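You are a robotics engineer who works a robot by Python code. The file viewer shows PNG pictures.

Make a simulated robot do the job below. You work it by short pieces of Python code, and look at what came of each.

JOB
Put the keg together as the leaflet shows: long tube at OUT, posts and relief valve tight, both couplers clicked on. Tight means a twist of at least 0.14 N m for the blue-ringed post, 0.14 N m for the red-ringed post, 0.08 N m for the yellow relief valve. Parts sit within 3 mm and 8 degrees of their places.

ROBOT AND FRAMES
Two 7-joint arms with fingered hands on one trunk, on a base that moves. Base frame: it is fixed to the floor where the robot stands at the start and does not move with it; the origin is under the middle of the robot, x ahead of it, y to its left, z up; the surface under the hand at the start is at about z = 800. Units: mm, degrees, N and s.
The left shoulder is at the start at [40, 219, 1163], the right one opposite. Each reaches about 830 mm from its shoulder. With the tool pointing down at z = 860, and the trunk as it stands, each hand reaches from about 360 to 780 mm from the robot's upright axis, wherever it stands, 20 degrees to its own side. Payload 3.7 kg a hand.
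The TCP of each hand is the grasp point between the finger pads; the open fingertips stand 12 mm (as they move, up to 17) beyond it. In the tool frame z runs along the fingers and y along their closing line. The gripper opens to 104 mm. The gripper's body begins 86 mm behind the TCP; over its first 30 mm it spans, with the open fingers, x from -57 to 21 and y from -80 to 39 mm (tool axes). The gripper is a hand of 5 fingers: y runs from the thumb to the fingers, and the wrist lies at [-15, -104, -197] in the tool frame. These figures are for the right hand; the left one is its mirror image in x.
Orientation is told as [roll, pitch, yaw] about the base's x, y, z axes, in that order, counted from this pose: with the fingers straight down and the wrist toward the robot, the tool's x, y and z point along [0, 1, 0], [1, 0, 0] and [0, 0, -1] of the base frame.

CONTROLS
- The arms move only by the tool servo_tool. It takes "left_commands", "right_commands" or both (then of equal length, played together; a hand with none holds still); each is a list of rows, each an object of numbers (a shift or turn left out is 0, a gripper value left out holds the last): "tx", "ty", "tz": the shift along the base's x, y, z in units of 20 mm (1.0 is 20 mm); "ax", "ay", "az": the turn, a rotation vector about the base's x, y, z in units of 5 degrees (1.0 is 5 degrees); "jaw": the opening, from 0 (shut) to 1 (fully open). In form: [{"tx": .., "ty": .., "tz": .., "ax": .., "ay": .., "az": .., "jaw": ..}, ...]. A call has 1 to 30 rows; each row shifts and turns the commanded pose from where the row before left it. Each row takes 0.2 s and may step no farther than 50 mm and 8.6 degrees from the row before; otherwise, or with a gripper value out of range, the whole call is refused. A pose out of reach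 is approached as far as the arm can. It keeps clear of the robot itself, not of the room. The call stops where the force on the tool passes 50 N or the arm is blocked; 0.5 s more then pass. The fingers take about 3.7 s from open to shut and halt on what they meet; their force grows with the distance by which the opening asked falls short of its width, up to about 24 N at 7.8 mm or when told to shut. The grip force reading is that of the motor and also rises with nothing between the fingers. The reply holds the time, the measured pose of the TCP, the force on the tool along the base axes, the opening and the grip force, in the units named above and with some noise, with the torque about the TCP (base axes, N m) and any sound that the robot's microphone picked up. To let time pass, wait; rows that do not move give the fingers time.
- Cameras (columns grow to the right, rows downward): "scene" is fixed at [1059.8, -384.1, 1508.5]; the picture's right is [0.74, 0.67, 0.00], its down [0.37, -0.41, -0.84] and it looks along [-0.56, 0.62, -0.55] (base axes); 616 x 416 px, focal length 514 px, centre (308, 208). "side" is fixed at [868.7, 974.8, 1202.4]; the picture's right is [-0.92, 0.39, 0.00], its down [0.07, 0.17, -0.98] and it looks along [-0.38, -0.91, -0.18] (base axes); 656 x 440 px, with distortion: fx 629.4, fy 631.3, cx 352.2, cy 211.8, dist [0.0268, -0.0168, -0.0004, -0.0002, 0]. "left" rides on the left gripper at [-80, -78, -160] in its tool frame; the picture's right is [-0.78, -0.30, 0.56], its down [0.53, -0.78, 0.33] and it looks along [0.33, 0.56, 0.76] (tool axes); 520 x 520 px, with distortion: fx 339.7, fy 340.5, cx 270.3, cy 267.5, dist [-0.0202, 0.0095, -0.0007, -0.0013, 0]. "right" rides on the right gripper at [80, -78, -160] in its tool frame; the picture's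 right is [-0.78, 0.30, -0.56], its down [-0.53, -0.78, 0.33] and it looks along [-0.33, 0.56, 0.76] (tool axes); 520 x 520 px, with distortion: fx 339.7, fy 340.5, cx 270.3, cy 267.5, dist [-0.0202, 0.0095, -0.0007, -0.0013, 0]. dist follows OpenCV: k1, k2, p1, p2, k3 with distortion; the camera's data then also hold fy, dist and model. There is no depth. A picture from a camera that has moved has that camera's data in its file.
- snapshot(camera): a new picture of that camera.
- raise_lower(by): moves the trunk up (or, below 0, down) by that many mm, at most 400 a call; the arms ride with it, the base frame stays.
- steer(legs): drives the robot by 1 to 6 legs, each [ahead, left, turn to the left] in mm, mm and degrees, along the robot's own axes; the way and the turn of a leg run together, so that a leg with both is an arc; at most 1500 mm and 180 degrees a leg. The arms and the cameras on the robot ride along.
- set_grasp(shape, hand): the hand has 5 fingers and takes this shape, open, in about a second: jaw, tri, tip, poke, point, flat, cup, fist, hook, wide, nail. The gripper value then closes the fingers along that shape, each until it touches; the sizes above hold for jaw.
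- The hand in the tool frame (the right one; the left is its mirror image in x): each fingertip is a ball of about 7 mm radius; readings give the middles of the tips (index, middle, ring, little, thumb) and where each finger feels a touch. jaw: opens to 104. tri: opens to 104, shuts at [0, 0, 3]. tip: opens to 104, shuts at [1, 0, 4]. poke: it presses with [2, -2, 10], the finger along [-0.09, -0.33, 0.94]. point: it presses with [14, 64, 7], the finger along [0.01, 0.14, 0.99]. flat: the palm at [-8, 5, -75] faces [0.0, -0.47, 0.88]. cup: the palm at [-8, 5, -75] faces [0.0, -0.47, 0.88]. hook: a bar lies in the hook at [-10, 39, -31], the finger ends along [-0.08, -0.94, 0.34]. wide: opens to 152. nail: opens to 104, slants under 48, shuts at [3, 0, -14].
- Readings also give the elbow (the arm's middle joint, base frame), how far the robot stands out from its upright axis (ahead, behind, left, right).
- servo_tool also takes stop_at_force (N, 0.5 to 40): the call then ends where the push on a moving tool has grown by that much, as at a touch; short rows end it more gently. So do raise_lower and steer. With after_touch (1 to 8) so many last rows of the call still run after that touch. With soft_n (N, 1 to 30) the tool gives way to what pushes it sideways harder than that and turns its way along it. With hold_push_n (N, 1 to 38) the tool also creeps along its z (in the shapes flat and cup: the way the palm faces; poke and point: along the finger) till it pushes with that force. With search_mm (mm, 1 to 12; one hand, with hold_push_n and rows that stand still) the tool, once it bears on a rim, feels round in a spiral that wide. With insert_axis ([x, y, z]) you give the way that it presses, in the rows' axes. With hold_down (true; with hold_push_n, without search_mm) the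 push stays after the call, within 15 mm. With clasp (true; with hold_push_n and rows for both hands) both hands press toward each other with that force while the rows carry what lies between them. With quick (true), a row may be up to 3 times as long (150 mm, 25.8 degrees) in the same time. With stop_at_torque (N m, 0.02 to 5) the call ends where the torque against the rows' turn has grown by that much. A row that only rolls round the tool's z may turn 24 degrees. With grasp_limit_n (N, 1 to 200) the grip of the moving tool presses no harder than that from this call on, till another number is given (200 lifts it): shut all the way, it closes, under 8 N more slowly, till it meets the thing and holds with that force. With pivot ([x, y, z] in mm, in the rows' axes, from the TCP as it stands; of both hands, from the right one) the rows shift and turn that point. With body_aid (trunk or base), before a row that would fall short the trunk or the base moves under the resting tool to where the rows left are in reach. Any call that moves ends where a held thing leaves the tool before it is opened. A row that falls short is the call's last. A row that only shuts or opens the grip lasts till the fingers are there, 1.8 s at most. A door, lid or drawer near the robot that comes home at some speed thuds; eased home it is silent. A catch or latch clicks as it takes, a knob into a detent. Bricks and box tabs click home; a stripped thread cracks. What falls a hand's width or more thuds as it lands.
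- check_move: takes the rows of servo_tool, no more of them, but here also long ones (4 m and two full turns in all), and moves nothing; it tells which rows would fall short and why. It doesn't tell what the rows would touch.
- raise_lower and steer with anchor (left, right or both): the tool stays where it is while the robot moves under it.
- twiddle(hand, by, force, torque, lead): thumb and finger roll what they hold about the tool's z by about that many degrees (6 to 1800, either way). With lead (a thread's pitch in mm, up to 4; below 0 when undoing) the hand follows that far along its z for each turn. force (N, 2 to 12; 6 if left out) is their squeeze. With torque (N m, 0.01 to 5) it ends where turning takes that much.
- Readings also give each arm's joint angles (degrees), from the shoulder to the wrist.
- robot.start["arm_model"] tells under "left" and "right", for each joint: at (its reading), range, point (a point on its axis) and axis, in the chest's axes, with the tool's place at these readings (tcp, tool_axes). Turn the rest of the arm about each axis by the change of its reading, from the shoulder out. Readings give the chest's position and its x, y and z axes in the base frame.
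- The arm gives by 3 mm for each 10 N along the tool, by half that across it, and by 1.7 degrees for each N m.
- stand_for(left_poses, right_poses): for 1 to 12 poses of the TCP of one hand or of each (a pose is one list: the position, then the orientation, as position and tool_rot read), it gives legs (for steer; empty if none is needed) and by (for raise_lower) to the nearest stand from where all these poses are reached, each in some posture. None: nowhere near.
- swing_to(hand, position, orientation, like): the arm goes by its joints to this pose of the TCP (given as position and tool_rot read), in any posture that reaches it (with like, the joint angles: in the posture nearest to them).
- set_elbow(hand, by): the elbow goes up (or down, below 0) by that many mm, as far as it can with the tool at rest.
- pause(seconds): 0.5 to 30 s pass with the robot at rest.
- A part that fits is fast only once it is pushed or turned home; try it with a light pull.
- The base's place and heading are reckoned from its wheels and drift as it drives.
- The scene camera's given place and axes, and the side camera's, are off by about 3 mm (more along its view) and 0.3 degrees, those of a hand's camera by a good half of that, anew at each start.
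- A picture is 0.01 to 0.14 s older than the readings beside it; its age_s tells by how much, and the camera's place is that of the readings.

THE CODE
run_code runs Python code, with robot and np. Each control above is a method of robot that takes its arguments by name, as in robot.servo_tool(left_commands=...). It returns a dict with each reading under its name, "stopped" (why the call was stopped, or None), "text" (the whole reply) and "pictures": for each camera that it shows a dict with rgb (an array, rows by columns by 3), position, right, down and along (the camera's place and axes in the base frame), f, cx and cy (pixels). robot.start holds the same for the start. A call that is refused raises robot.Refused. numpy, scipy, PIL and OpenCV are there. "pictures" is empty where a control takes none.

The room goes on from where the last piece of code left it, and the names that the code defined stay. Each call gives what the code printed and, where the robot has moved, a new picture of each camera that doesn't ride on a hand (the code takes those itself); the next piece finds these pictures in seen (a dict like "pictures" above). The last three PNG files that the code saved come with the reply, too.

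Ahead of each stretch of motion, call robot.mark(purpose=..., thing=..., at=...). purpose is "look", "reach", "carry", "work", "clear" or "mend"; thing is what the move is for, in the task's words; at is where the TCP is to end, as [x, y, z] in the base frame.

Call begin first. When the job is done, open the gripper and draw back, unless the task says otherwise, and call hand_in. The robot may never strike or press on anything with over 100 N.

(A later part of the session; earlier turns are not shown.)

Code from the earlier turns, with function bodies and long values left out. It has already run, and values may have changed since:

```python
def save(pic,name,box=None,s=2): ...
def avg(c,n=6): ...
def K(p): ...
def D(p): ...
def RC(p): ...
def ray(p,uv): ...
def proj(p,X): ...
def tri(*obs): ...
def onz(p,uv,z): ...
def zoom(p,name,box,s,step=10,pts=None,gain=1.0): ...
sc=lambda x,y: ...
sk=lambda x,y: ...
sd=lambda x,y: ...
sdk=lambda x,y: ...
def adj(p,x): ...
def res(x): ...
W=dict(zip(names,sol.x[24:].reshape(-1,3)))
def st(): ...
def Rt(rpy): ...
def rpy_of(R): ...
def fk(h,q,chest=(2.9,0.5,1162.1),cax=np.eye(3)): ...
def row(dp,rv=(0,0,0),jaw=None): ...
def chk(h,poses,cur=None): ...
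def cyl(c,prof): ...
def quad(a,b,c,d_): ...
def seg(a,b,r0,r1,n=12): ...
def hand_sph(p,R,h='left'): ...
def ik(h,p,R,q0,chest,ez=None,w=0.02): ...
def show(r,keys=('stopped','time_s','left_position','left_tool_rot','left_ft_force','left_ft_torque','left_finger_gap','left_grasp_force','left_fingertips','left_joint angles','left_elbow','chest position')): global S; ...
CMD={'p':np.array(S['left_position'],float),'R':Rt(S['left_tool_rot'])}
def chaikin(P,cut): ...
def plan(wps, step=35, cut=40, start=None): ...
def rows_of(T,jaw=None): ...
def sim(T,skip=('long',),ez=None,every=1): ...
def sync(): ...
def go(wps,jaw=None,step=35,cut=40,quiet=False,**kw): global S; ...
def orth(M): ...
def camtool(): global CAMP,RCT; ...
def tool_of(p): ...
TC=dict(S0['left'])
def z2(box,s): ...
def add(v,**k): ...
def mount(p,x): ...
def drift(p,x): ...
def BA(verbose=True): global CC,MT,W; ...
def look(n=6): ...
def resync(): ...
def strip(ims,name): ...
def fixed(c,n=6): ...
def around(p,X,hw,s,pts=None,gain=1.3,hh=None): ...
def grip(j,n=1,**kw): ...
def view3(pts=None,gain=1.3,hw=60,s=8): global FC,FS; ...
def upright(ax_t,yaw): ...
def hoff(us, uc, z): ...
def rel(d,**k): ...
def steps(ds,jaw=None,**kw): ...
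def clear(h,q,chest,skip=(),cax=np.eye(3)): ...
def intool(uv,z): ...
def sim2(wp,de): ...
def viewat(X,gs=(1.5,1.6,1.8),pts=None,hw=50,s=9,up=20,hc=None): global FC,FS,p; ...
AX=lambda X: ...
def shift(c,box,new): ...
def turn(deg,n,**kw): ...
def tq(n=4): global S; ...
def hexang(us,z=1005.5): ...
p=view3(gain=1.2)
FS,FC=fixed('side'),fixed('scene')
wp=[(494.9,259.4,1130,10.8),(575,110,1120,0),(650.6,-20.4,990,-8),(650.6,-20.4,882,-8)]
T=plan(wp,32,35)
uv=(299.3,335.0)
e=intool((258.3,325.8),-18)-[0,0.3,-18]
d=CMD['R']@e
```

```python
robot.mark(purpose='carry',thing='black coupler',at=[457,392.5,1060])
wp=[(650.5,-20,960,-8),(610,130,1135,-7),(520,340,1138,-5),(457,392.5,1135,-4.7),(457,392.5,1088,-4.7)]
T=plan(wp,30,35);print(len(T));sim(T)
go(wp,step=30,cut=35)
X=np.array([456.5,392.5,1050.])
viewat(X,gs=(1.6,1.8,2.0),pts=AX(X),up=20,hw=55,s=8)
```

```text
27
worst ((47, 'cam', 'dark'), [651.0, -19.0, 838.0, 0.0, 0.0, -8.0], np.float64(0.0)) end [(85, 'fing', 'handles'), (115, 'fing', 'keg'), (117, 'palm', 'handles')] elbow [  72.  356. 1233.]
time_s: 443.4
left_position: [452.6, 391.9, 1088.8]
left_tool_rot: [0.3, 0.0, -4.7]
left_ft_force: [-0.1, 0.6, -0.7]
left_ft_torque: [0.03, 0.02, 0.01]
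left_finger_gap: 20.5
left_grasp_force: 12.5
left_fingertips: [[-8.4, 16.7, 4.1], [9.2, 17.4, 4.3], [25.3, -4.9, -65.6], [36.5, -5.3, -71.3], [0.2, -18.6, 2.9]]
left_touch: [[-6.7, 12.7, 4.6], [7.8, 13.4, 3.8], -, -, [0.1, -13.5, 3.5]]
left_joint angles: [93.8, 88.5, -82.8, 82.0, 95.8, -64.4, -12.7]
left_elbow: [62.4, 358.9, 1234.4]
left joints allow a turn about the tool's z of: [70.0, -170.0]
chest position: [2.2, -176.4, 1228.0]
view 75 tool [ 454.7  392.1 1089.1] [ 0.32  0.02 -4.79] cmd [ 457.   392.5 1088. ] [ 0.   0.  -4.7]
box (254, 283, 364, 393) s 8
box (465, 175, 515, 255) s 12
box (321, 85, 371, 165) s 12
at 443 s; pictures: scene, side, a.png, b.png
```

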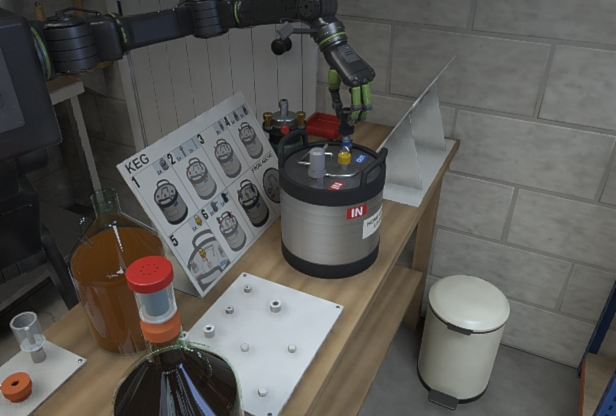

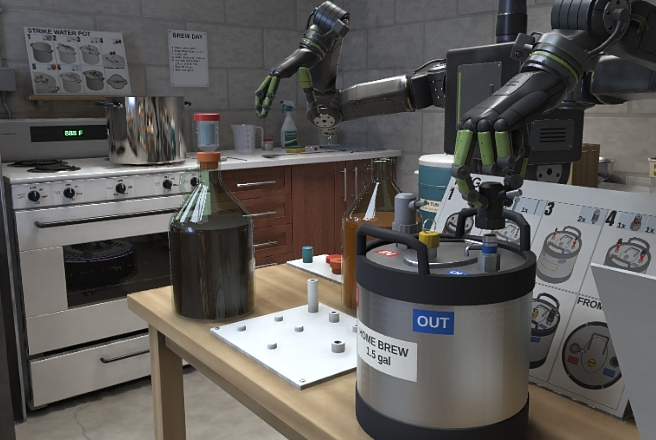

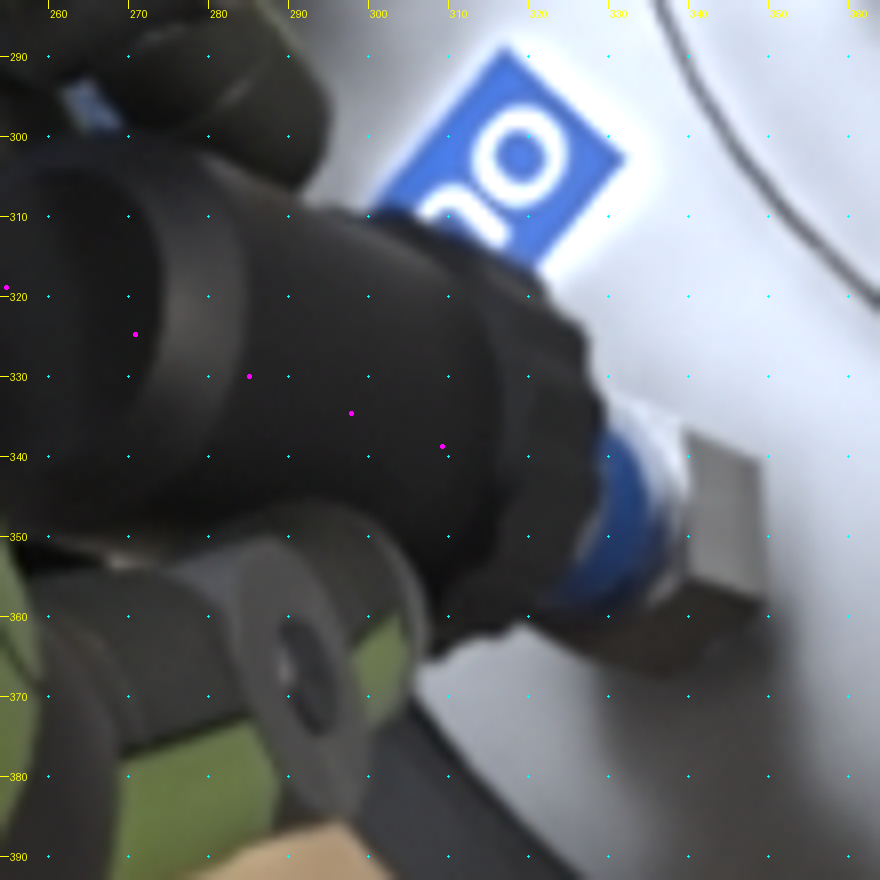

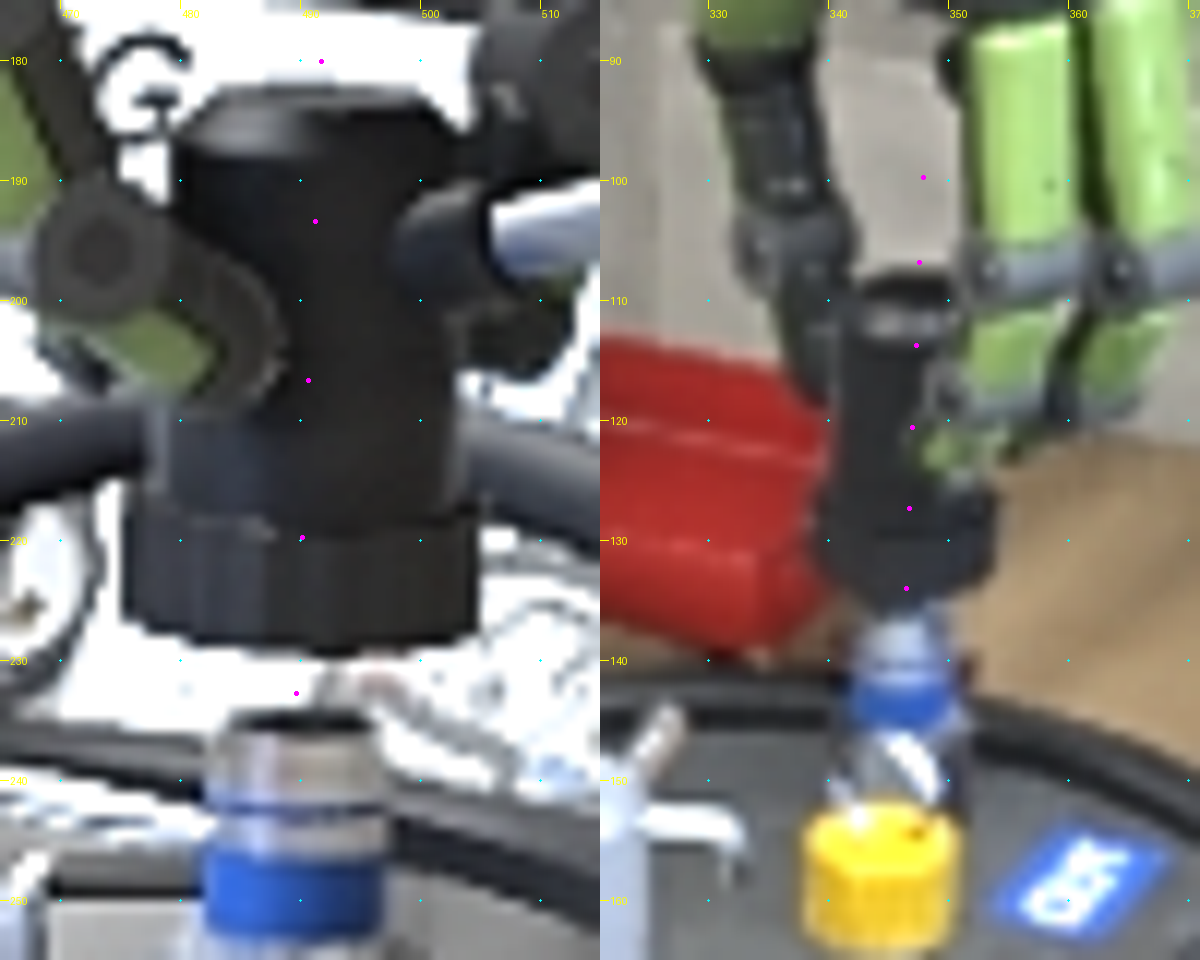

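```python
def fan(c,angs=(95.6,105.6,115.6),rs=(20,30,40)):
    return [np.array(c)+[r*np.cos(np.radians(a)),r*np.sin(np.radians(a)),0] for a in angs for r in rs]+[np.array(c,float)]
cb=np.array([456.4,392.4,1096.5]);g=hoff(405.3,316.6,1072);print(g);cg=np.array([g[0],g[1],1064.5])
strip([around(FS,cb+[-5,20,0],30,10,hh=25,pts=fan(cb),gain=1.5),around(FS,cg+[-5,20,0],30,10,hh=25,pts=fan(cg),gain=1.5)],'a.png')
strip([around(FC,cb+[-5,20,0],25,12,hh=25,pts=fan(cb),gain=1.5),around(FC,cg+[-5,20,0],25,12,hh=25,pts=fan(cg),gain=1.5)],'b.png')
from PIL import Image
Image.fromarray(np.clip(p['rgb']*1.2,0,255).astype('uint8')).resize((1040,1040),Image.BICUBIC).save('c.png')
```

```text
[494.23045201 256.62286321]
box (475, 169, 535, 219) s 10
box (385, 180, 445, 230) s 10
box (326, 84, 376, 134) s 12
box (296, 126, 346, 176) s 12
at 443 s; pictures: a.png, b.png, c.png
```

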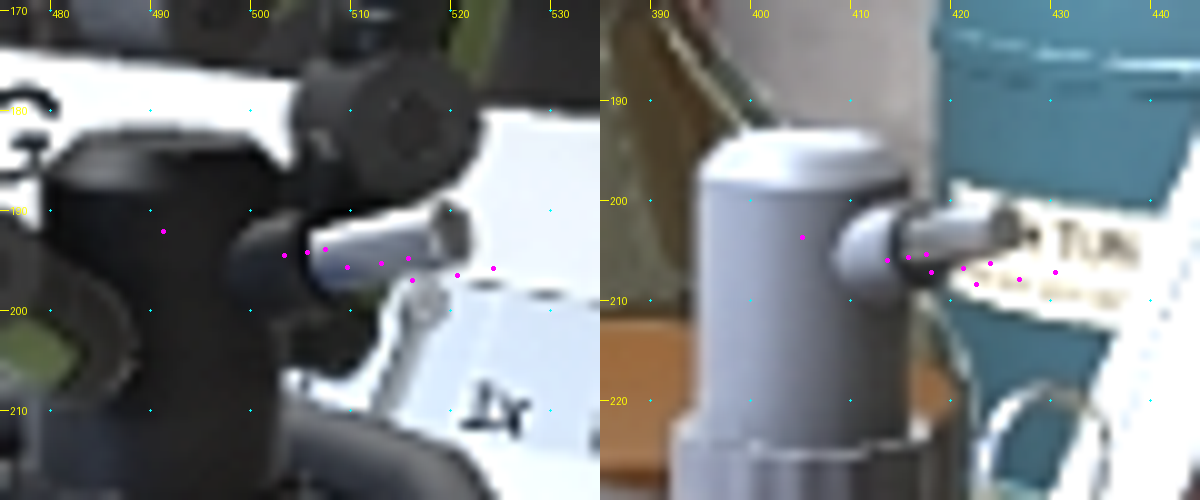

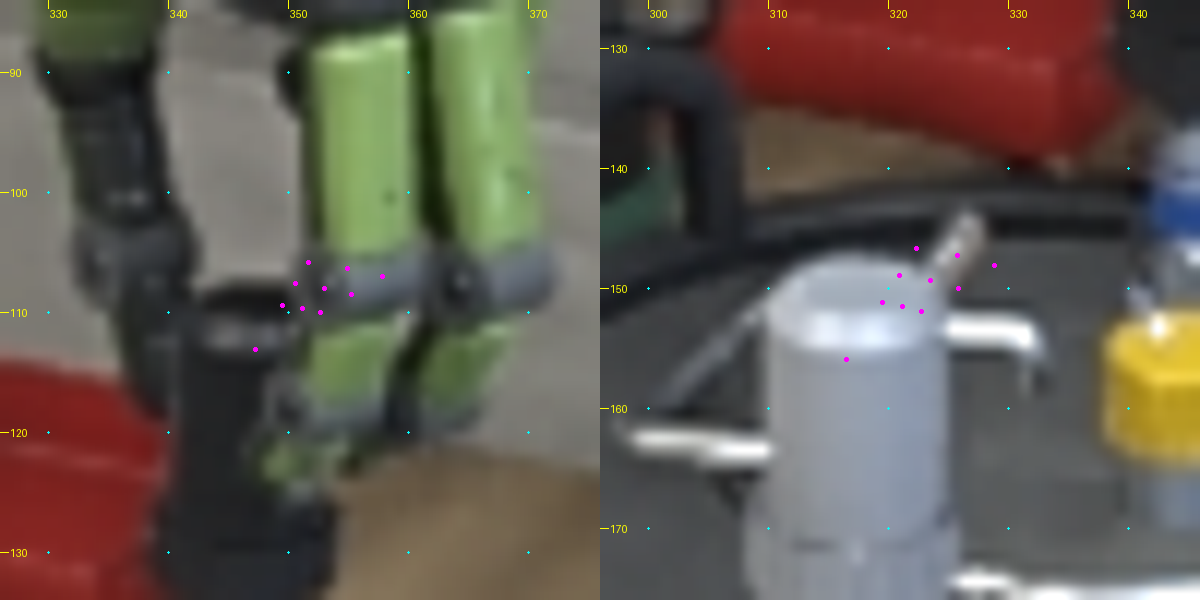

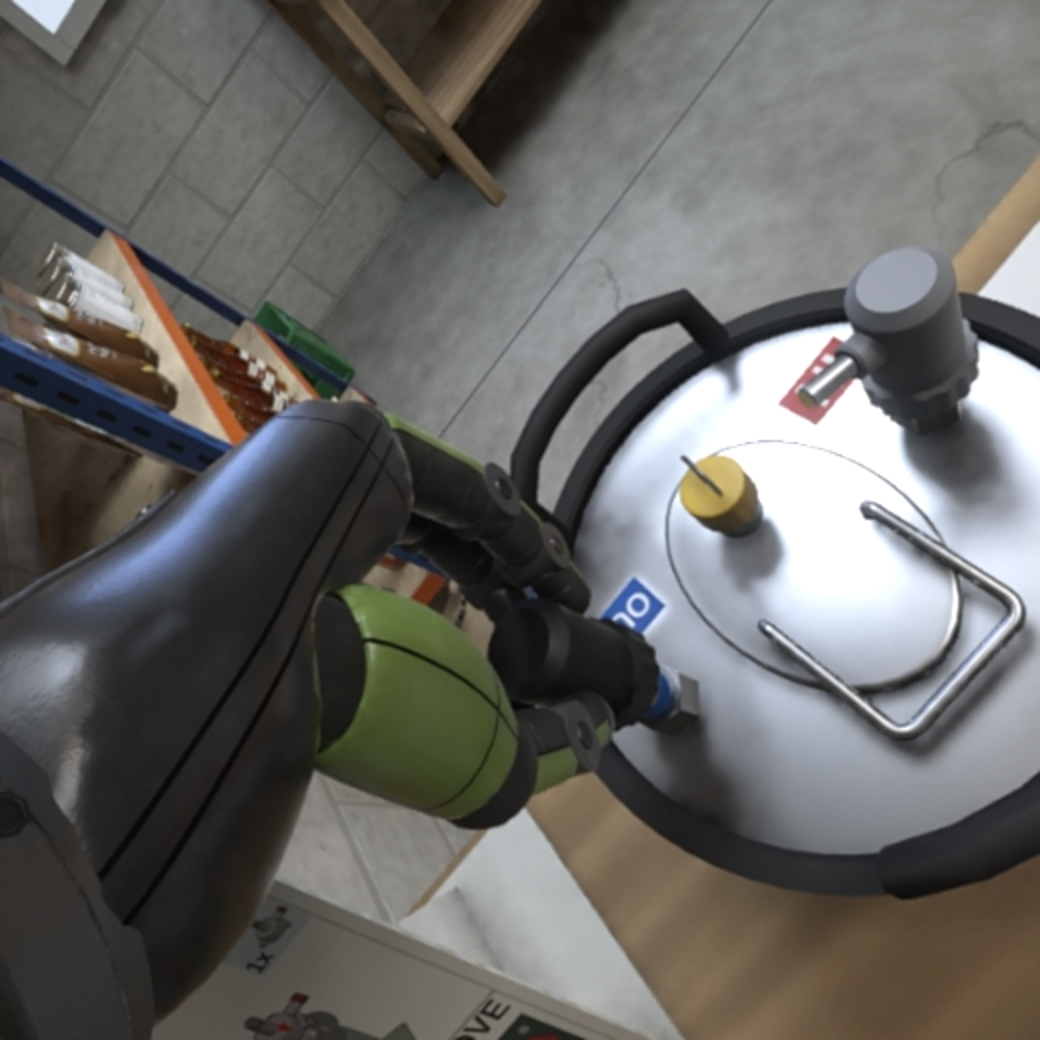

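```python
steps([(0,0,-4)]*5+[(0,0,-2.5)]*2+[(0,0,-1.5)]*4,stop_at_force=4,grasp_limit_n=22)
print(CMD['p'])
viewat(X,gs=(1.4,1.8,2.0),pts=AX(X),up=0,hw=55,s=8)
```

```text
time_s: 445.8
left_position: [455.5, 391.5, 1060.3]
left_tool_rot: [0.3, -0.1, -4.7]
left_ft_force: [-0.8, 0.7, 2.5]
left_ft_torque: [0.01, -0.03, -0.01]
left_finger_gap: 18.3
left_grasp_force: 21.6
left_fingertips: [[-10.2, 16.1, 3.6], [8.1, 16.6, 4.6], [25.3, -4.9, -65.6], [36.5, -5.3, -71.3], [0.2, -18.6, 2.9]]
left_touch: [[-8.1, 13.5, 4.2], [5.2, 12.1, 3.8], -, -, [-0.2, -12.5, 2.4]]
left_joint angles: [90.4, 89.2, -84.7, 82.6, 96.9, -59.1, -13.4]
left_elbow: [60.0, 355.8, 1231.8]
left joints allow a turn about the tool's z of: [70.0, -170.0]
chest position: [2.0, -176.5, 1228.0]
[ 457.   392.5 1057. ]
view 76 tool [ 456.4  391.5 1060.8] [ 0.4  -0.12 -4.63] cmd [ 457.   392.5 1057. ] [ 0.   0.  -4.7]
box (232, 278, 342, 388) s 8
box (464, 192, 514, 272) s 12
box (321, 94, 371, 174) s 12
at 446 s; pictures: scene, side, a.png, b.png
```

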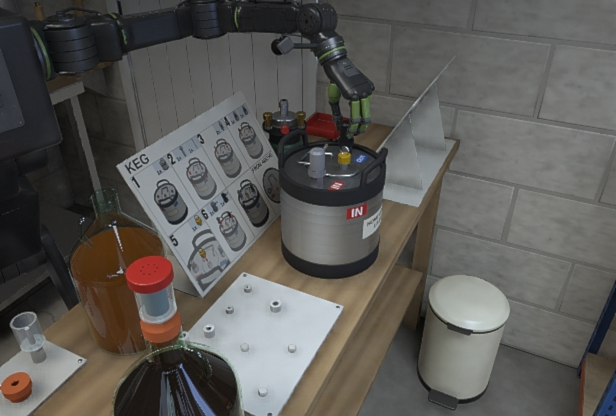

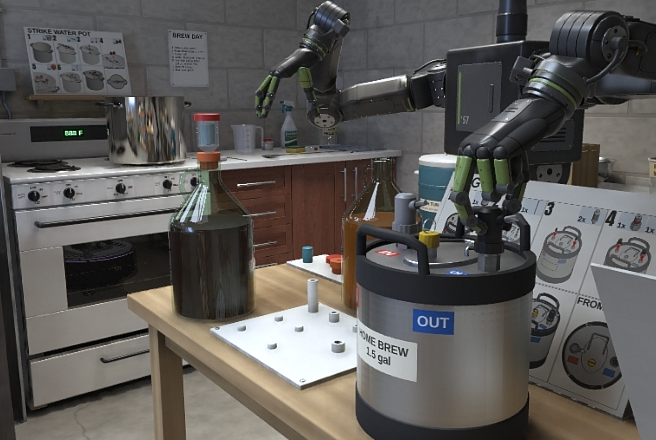

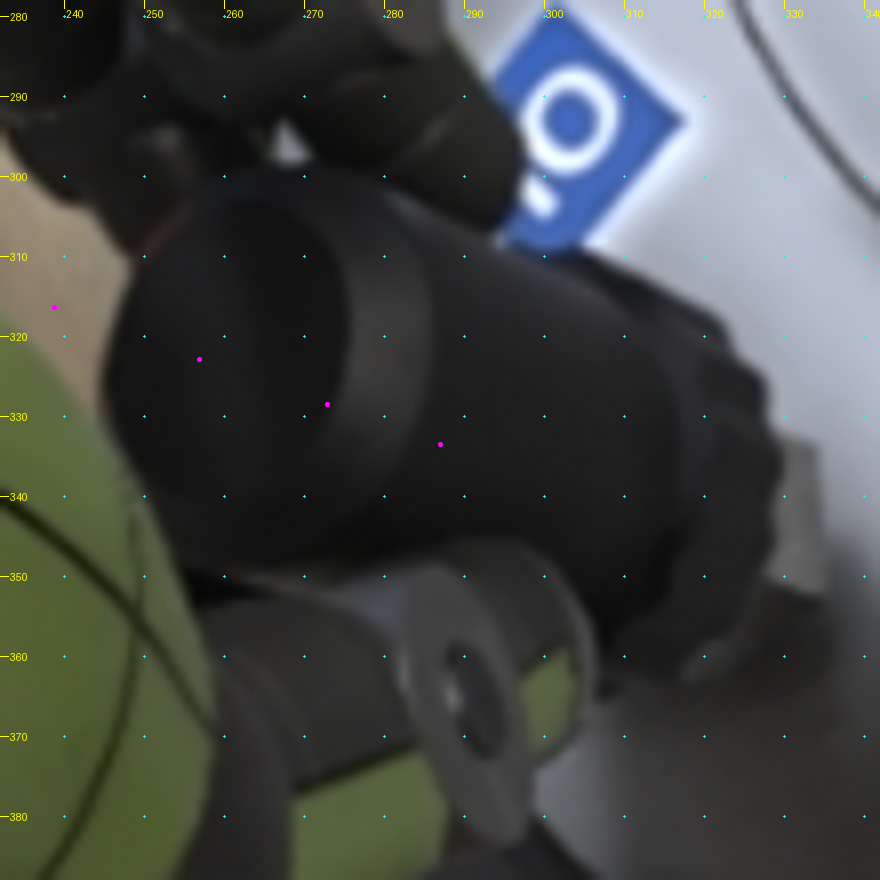

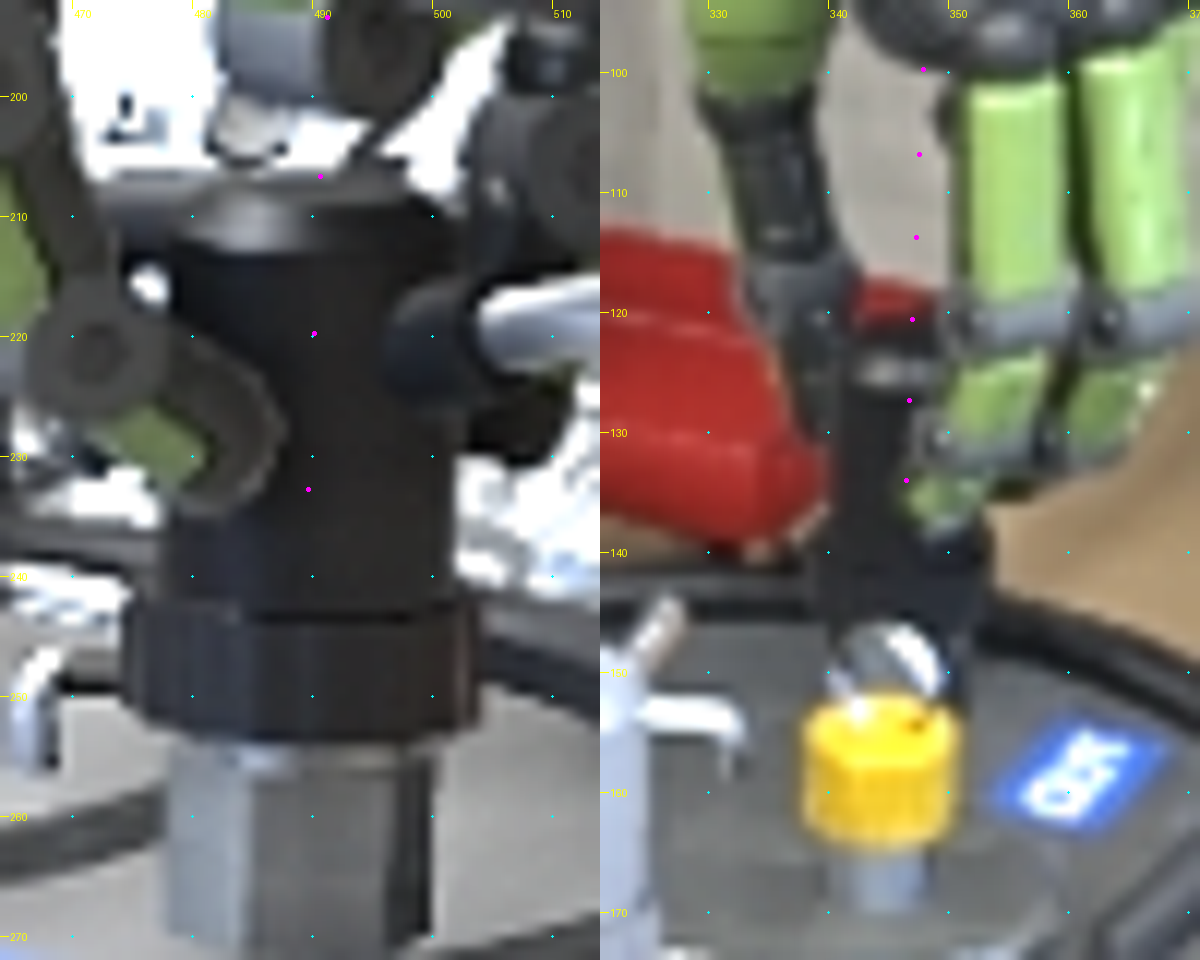

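```python
robot.mark(purpose='work',thing='black coupler',at=[457,392.5,1056])
r=steps([(0,0,-1)]*11,stop_at_force=20)
print(CMD['p'])
viewat(X,gs=(1.4,1.8,2.0),pts=AX(X),up=0,hw=55,s=8)
```

```text
time_s: 448.3
left_position: [455.8, 391.8, 1058.1]
left_tool_rot: [0.6, -0.7, -4.7]
left_ft_force: [-2.2, 3.1, 17.0]
left_ft_torque: [0.03, 0.03, -0.05]
left_finger_gap: 18.7
left_grasp_force: 22.1
left_fingertips: [[-7.8, 16.3, 4.2], [8.6, 15.6, 4.3], [25.3, -4.9, -65.6], [36.5, -5.3, -71.3], [0.6, -17.8, 2.6]]
left_touch: [[-5.6, 12.0, 4.0], [7.2, 12.6, 4.1], -, -, [-0.3, -13.9, 3.3]]
left_joint angles: [89.6, 89.1, -84.8, 82.3, 97.3, -57.8, -13.9]
left_elbow: [64.2, 356.9, 1230.9]
left joints allow a turn about the tool's z of: [70.0, -170.0]
chest position: [0.5, -178.4, 1228.6]
heard: snap
[ 457.   392.5 1046. ]
view 77 tool [ 456.2  392.2 1057.8] [ 0.46 -0.68 -4.62] cmd [ 457.   392.5 1046. ] [ 0.   0.  -4.7]
box (230, 276, 340, 386) s 8
box (464, 192, 514, 272) s 12
box (321, 94, 371, 174) s 12
at 448 s; pictures: scene, side, a.png, b.png
```

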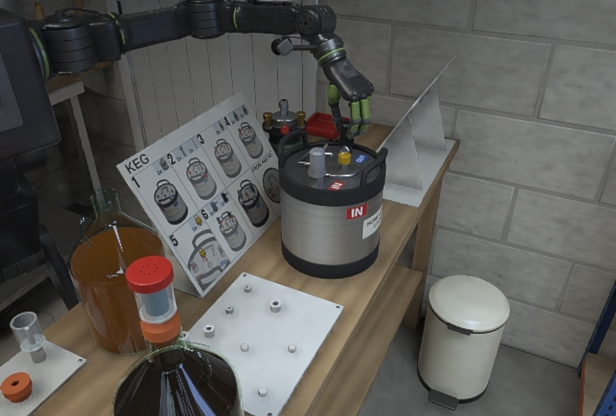

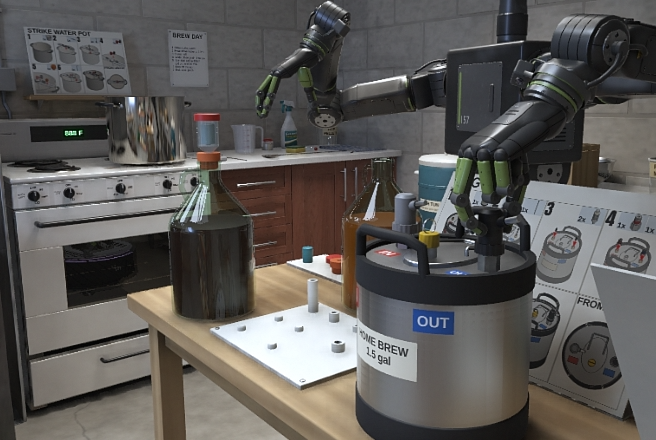

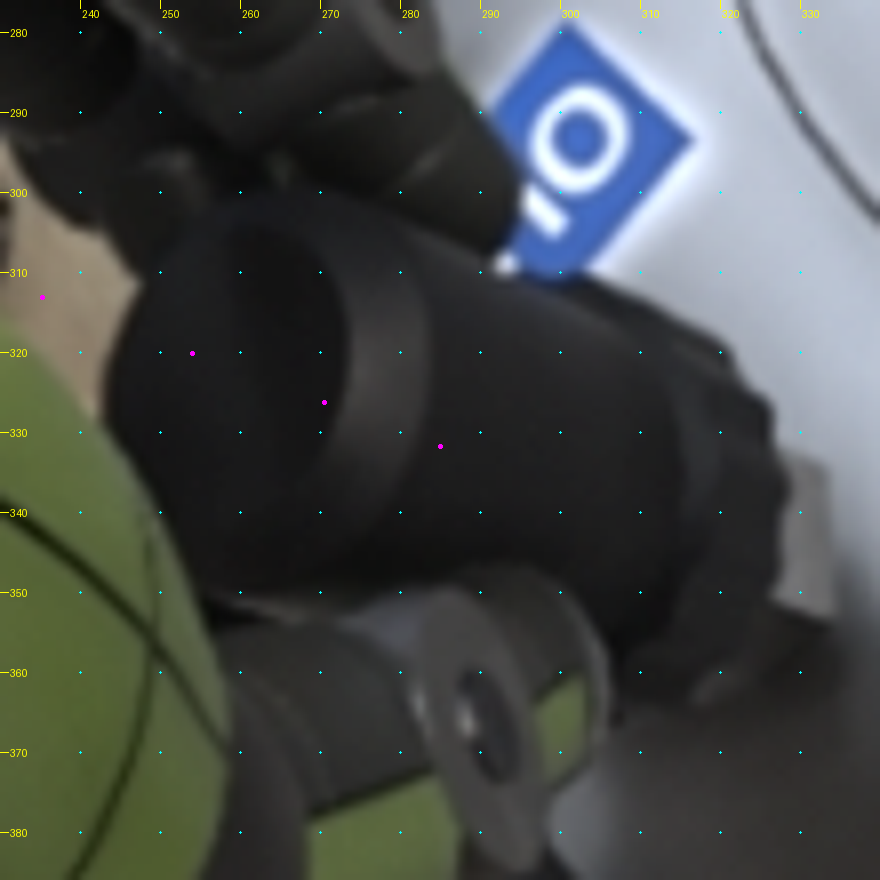

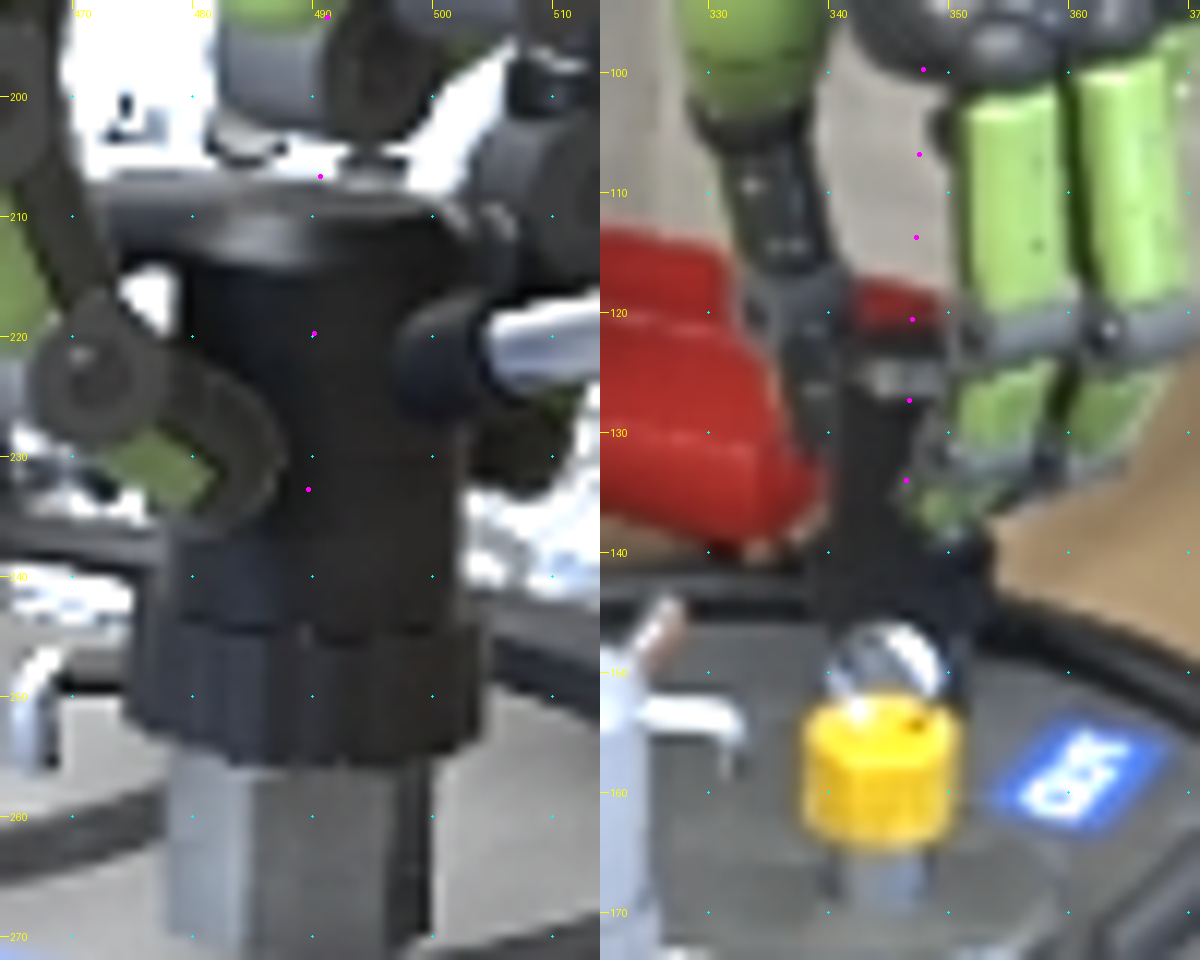

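```python
r=steps([(0,0,3)]*3+[(0,0,1.5)]*3+[(0,0,0)]*2)
print(CMD['p'])
viewat(X,gs=(1.4,1.8,2.0),pts=AX(X),up=0,hw=55,s=8)
```

```text
time_s: 450.0
left_position: [454.8, 391.3, 1060.9]
left_tool_rot: [0.4, 0.0, -4.9]
left_ft_force: [1.9, 0.2, -3.2]
left_mean force: [0.83, -0.29, -1.61]
left_ft_torque: [-0.01, -0.06, 0.01]
left_finger_gap: 17.8
left_grasp_force: 22.2
left_fingertips: [[-7.8, 16.3, 4.2], [8.8, 16.8, 4.3], [25.3, -4.9, -65.6], [36.5, -5.3, -71.3], [0.6, -17.8, 2.6]]
left_touch: [[-7.0, 12.9, 3.5], [7.0, 14.0, 4.1], -, -, [0.2, -12.8, 3.0]]
left_joint angles: [89.9, 89.3, -84.2, 82.7, 96.9, -59.2, -13.4]
left_elbow: [61.8, 358.2, 1234.2]
left joints allow a turn about the tool's z of: [70.0, -170.0]
chest position: [4.1, -176.3, 1229.3]
[ 457.   392.5 1059.5]
view 78 tool [ 456.3  392.2 1060.4] [ 0.33  0.04 -4.81] cmd [ 457.   392.5 1059.5] [ 0.   0.  -4.7]
box (232, 277, 342, 387) s 8
box (464, 192, 514, 272) s 12
box (321, 94, 371, 174) s 12
at 450 s; pictures: scene, side, a.png, b.png
```

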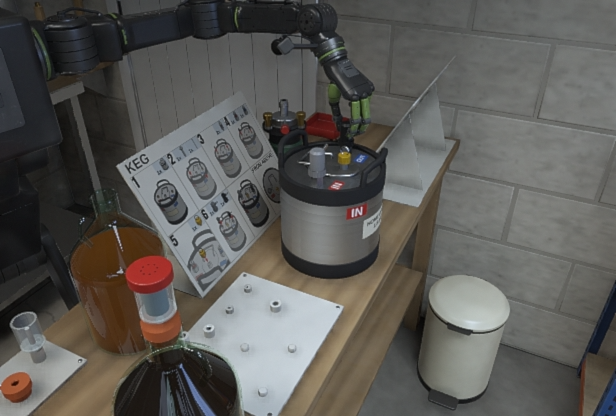

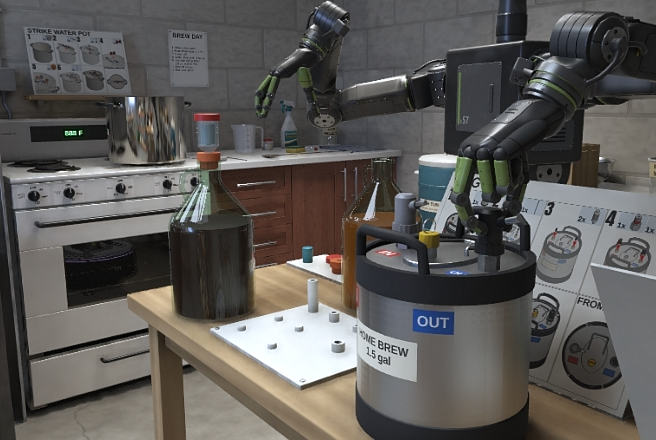

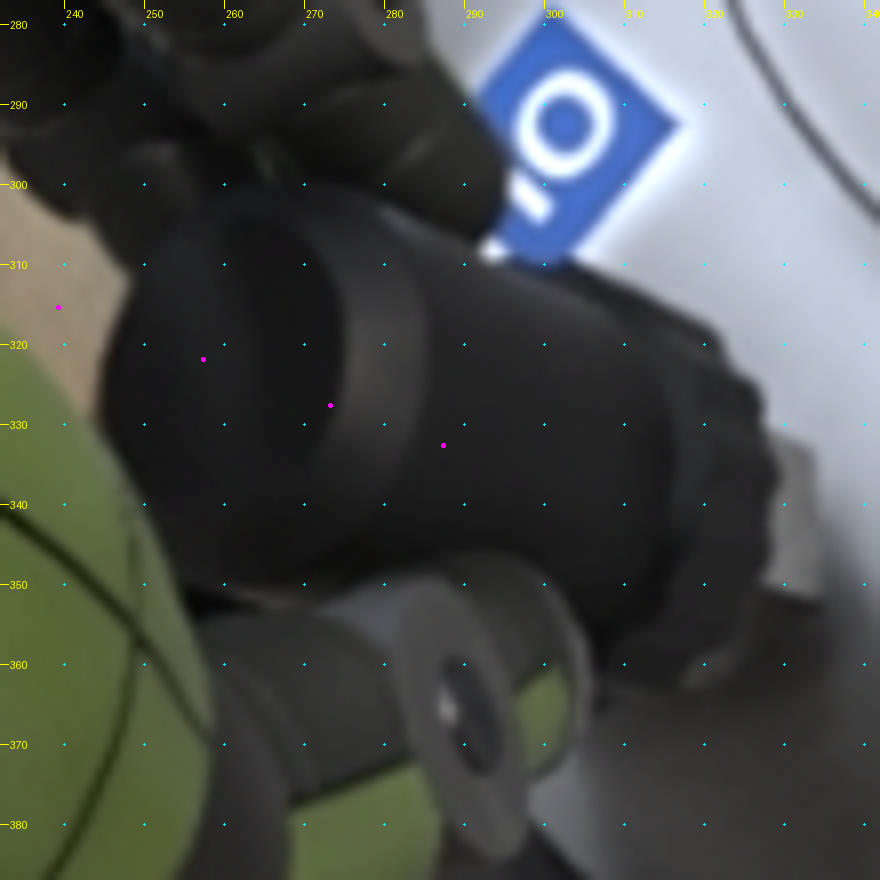

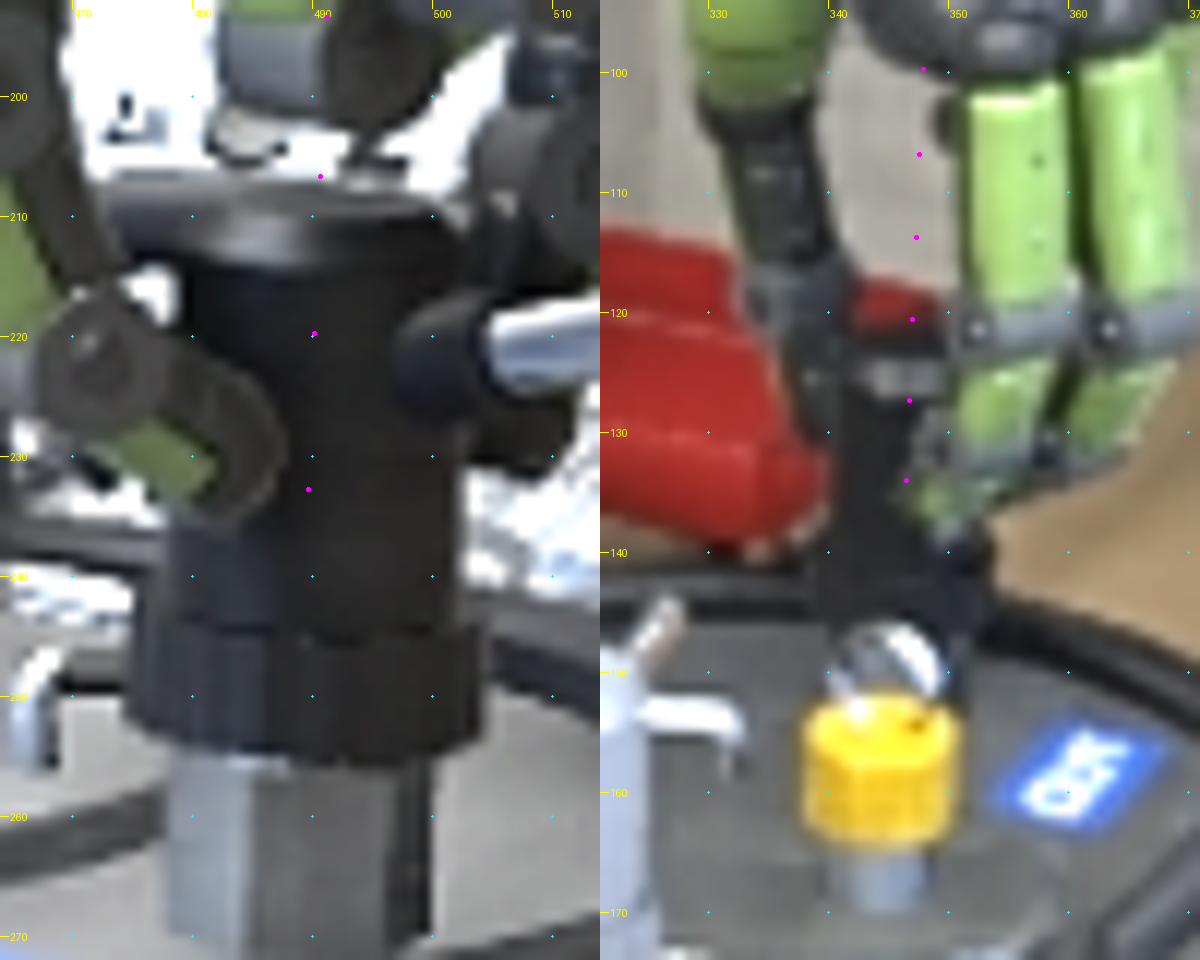

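```python
r=steps([(0,0,1.25)]*2+[(0,0,0)]*3)
print(CMD['p'])
viewat(X,gs=(1.4,1.8,2.0),pts=AX(X),up=0,hw=55,s=8)
```

```text
time_s: 451.1
left_position: [455.2, 391.5, 1061.3]
left_tool_rot: [0.4, 0.1, -4.9]
left_ft_force: [-2.2, -0.6, -6.9]
left_mean force: [-1.79, -0.91, -7.49]
left_ft_torque: [-0.02, -0.04, -0.02]
left_finger_gap: 17.2
left_grasp_force: 21.7
left_fingertips: [[-7.8, 16.3, 4.2], [8.8, 16.1, 3.9], [25.3, -4.9, -65.6], [36.5, -5.3, -71.3], [0.6, -17.8, 2.6]]
left_touch: [[-7.3, 12.1, 4.0], [6.6, 13.2, 4.1], -, -, [0.8, -13.1, 2.9]]
left_joint angles: [89.9, 89.0, -84.1, 82.5, 96.8, -59.5, -13.4]
left_elbow: [65.2, 357.8, 1229.8]
left joints allow a turn about the tool's z of: [70.0, -170.0]
chest position: [3.8, -175.8, 1229.3]
[ 457.   392.5 1062. ]
view 79 tool [ 456.5  391.1 1061.3] [ 0.38  0.13 -4.82] cmd [ 457.   392.5 1062. ] [ 0.   0.  -4.7]
box (231, 279, 341, 389) s 8
box (464, 192, 514, 272) s 12
box (321, 94, 371, 174) s 12
at 451 s; pictures: scene, side, a.png, b.png
```

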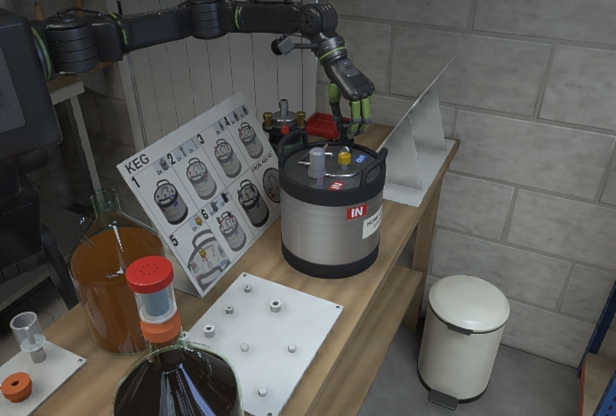

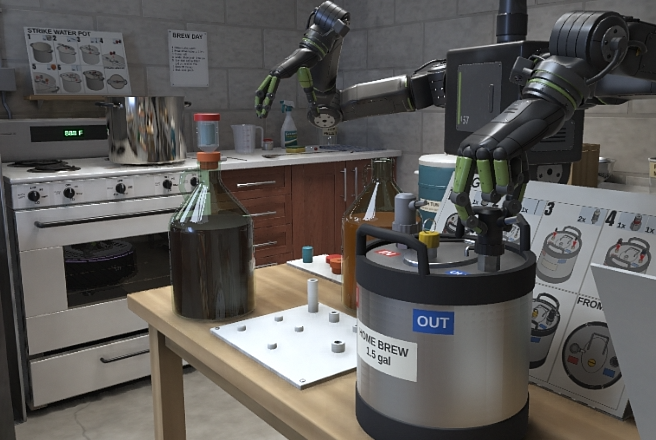

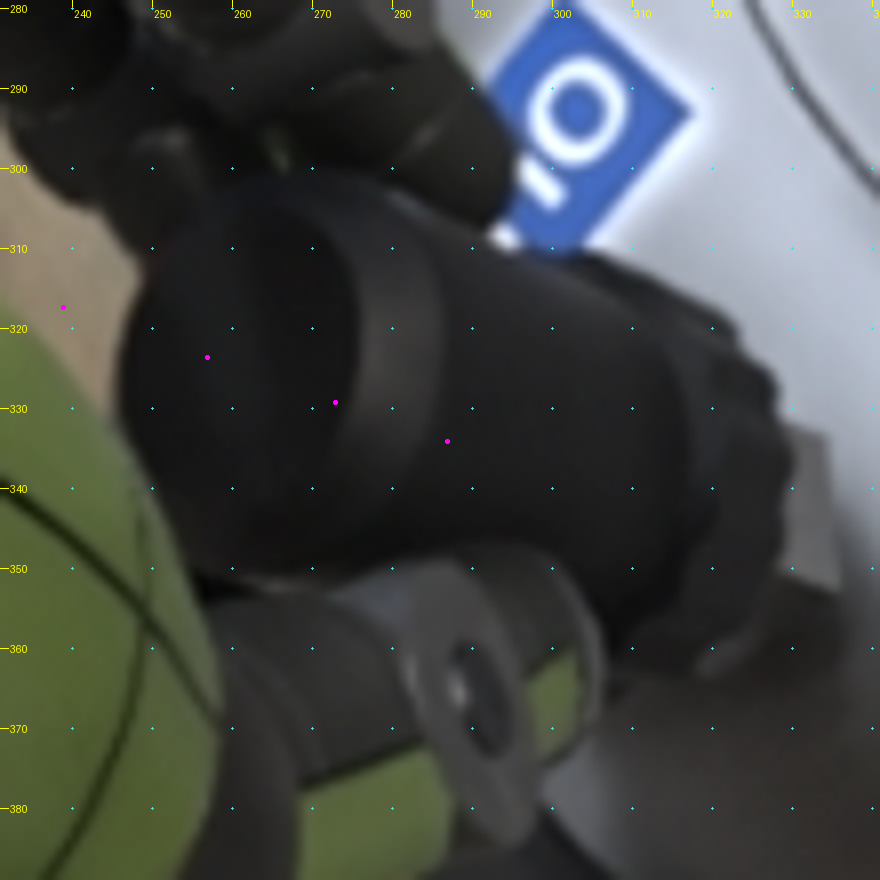

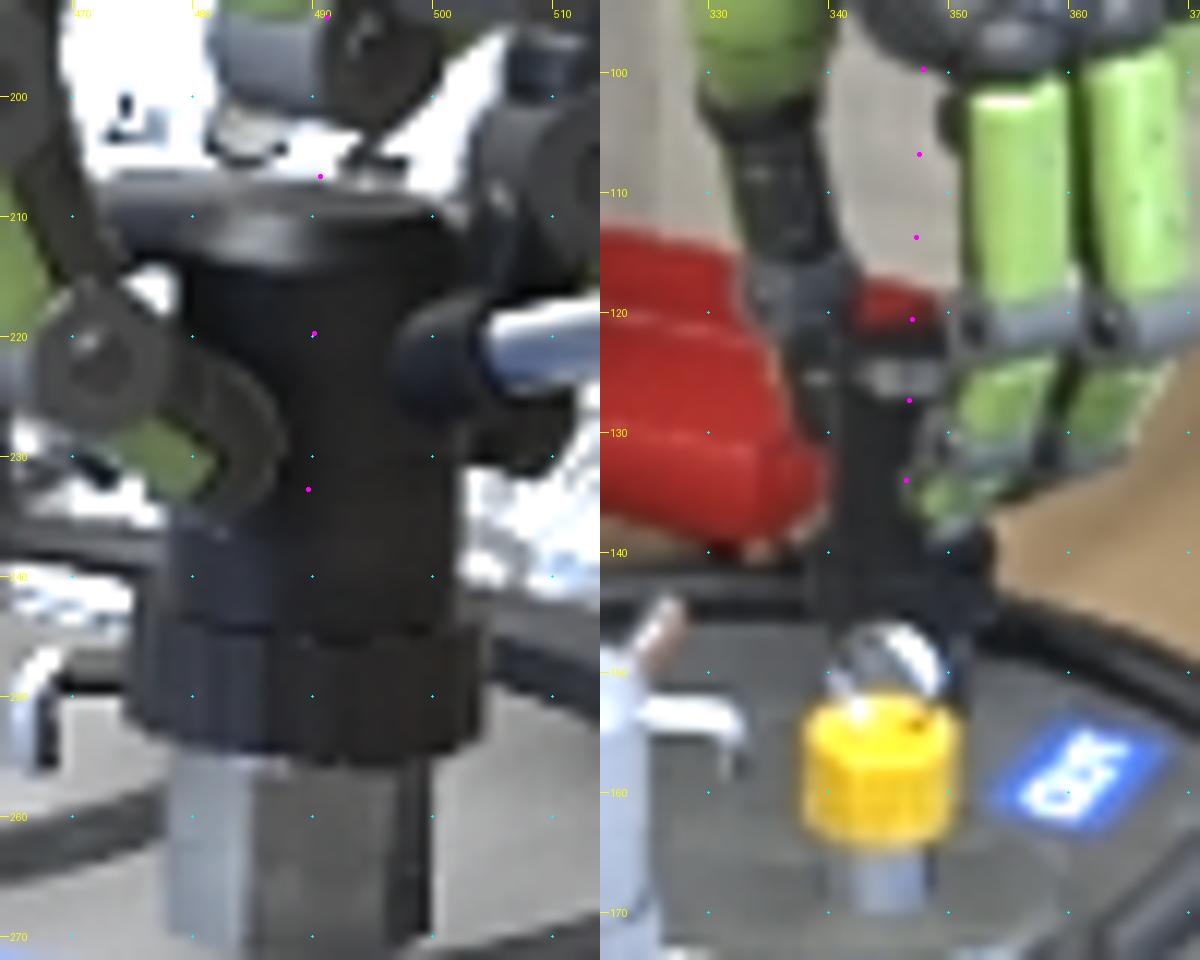

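```python
robot.mark(purpose='clear',thing='black coupler',at=[450,392,1200])
steps([(0,0,-3.5)])
grip(0.42,1)
go([(457,392.5,1125,-4.7),(450,392,1200,-4.7)],jaw=0.7,step=28,cut=25)
p=look()
Image.fromarray(np.clip(p['rgb']*1.2,0,255).astype('uint8')).resize((1040,1040),Image.BICUBIC).save('c.png')
FS,FC=fixed('side'),fixed('scene')
K=np.array([476,326,1045.])
around(FS,K,95,6,hh=55,gain=1.6).save('a.png');around(FC,K,65,9,hh=50,gain=1.7).save('b.png')
```

```text
time_s: 451.6
left_position: [455.3, 391.5, 1061.0]
left_tool_rot: [0.4, -0.2, -4.8]
left_ft_force: [-3.2, -1.1, -2.1]
left_ft_torque: [0.0, 0.01, -0.04]
left_finger_gap: 17.2
left_grasp_force: 21.8
left_fingertips: [[-7.8, 16.3, 4.2], [8.8, 16.1, 3.9], [25.3, -4.9, -65.6], [36.5, -5.3, -71.3], [0.6, -17.8, 2.6]]
left_touch: [[-6.9, 11.7, 4.1], [5.9, 13.5, 4.0], -, -, [0.4, -14.0, 3.1]]
left_joint angles: [89.7, 89.0, -84.1, 82.4, 97.0, -59.0, -13.6]
left_elbow: [65.2, 357.8, 1229.8]
left joints allow a turn about the tool's z of: [70.0, -170.0]
chest position: [1.9, -176.1, 1228.8]
time_s: 453.7
left_position: [456.2, 390.9, 1059.3]
left_tool_rot: [0.4, 0.0, -4.6]
left_ft_force: [0.4, -0.6, -0.5]
left_mean force: [-0.55, -0.32, -0.42]
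left_ft_torque: [-0.04, -0.02, 0.0]
left_finger_gap: 44.5
left_grasp_force: 0.0
left_fingertips: [[-9.4, 29.2, 3.4], [7.6, 29.0, 4.3], [25.0, -7.6, -54.8], [37.2, -8.2, -62.1], [-0.3, -29.7, 3.3]]
left_joint angles: [89.7, 89.0, -84.1, 82.5, 96.8, -59.2, -13.3]
left_elbow: [65.1, 359.6, 1229.7]
left joints allow a turn about the tool's z of: [70.0, -170.0]
chest position: [2.4, -176.3, 1228.8]
time_s: 455.6
left_position: [449.1, 391.7, 1201.0]
left_tool_rot: [0.4, 0.0, -4.6]
left_ft_force: [-0.1, 0.2, 0.0]
left_ft_torque: [0.0, 0.03, -0.01]
left_finger_gap: 70.9
left_grasp_force: 0.2
left_fingertips: [[-9.3, 44.0, 4.4], [8.3, 42.8, 4.4], [25.0, -7.6, -54.8], [37.2, -8.2, -62.1], [-0.4, -43.7, 2.6]]
left_joint angles: [102.1, 81.9, -69.6, 75.0, 90.4, -85.3, -11.9]
left_elbow: [99.6, 353.1, 1251.3]
left joints allow a turn about the tool's z of: [60.0, -140.0]
chest position: [3.0, -176.9, 1229.0]
view 80 tool [ 450.1  390.6 1202.5] [ 0.34  0.03 -4.74] cmd [ 450.  392. 1200.] [ 0.   0.  -4.7]
Traceback (most recent call last):
  File "code94", line 9, in <module>
    around(FS,K,95,6,hh=55,gain=1.6).save('a.png');around(FC,K,65,9,hh=50,gain=1.7).save('b.png')
    ~~~~~~^^^^^^^^^^^^^^^^^^^^^^^^^^
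  File "code15", line 15, in around
    u,v=proj(p,X);hh=hh or hw;box=(int(u)-hw,int(v)-hh,int(u)+hw,int(v)+hh);print('box',box,'s',s)
        ~~~~^^^^^
  File "code4", line 13, in proj
    uv=cv2.projectPoints(c,np.zeros(3),np.zeros(3),K(p),D(p))[0][:,0]+OFF
                                                   ~^^^
TypeError: 'numpy.ndarray' object is not callable
at 456 s; pictures: scene, side, c.png
```

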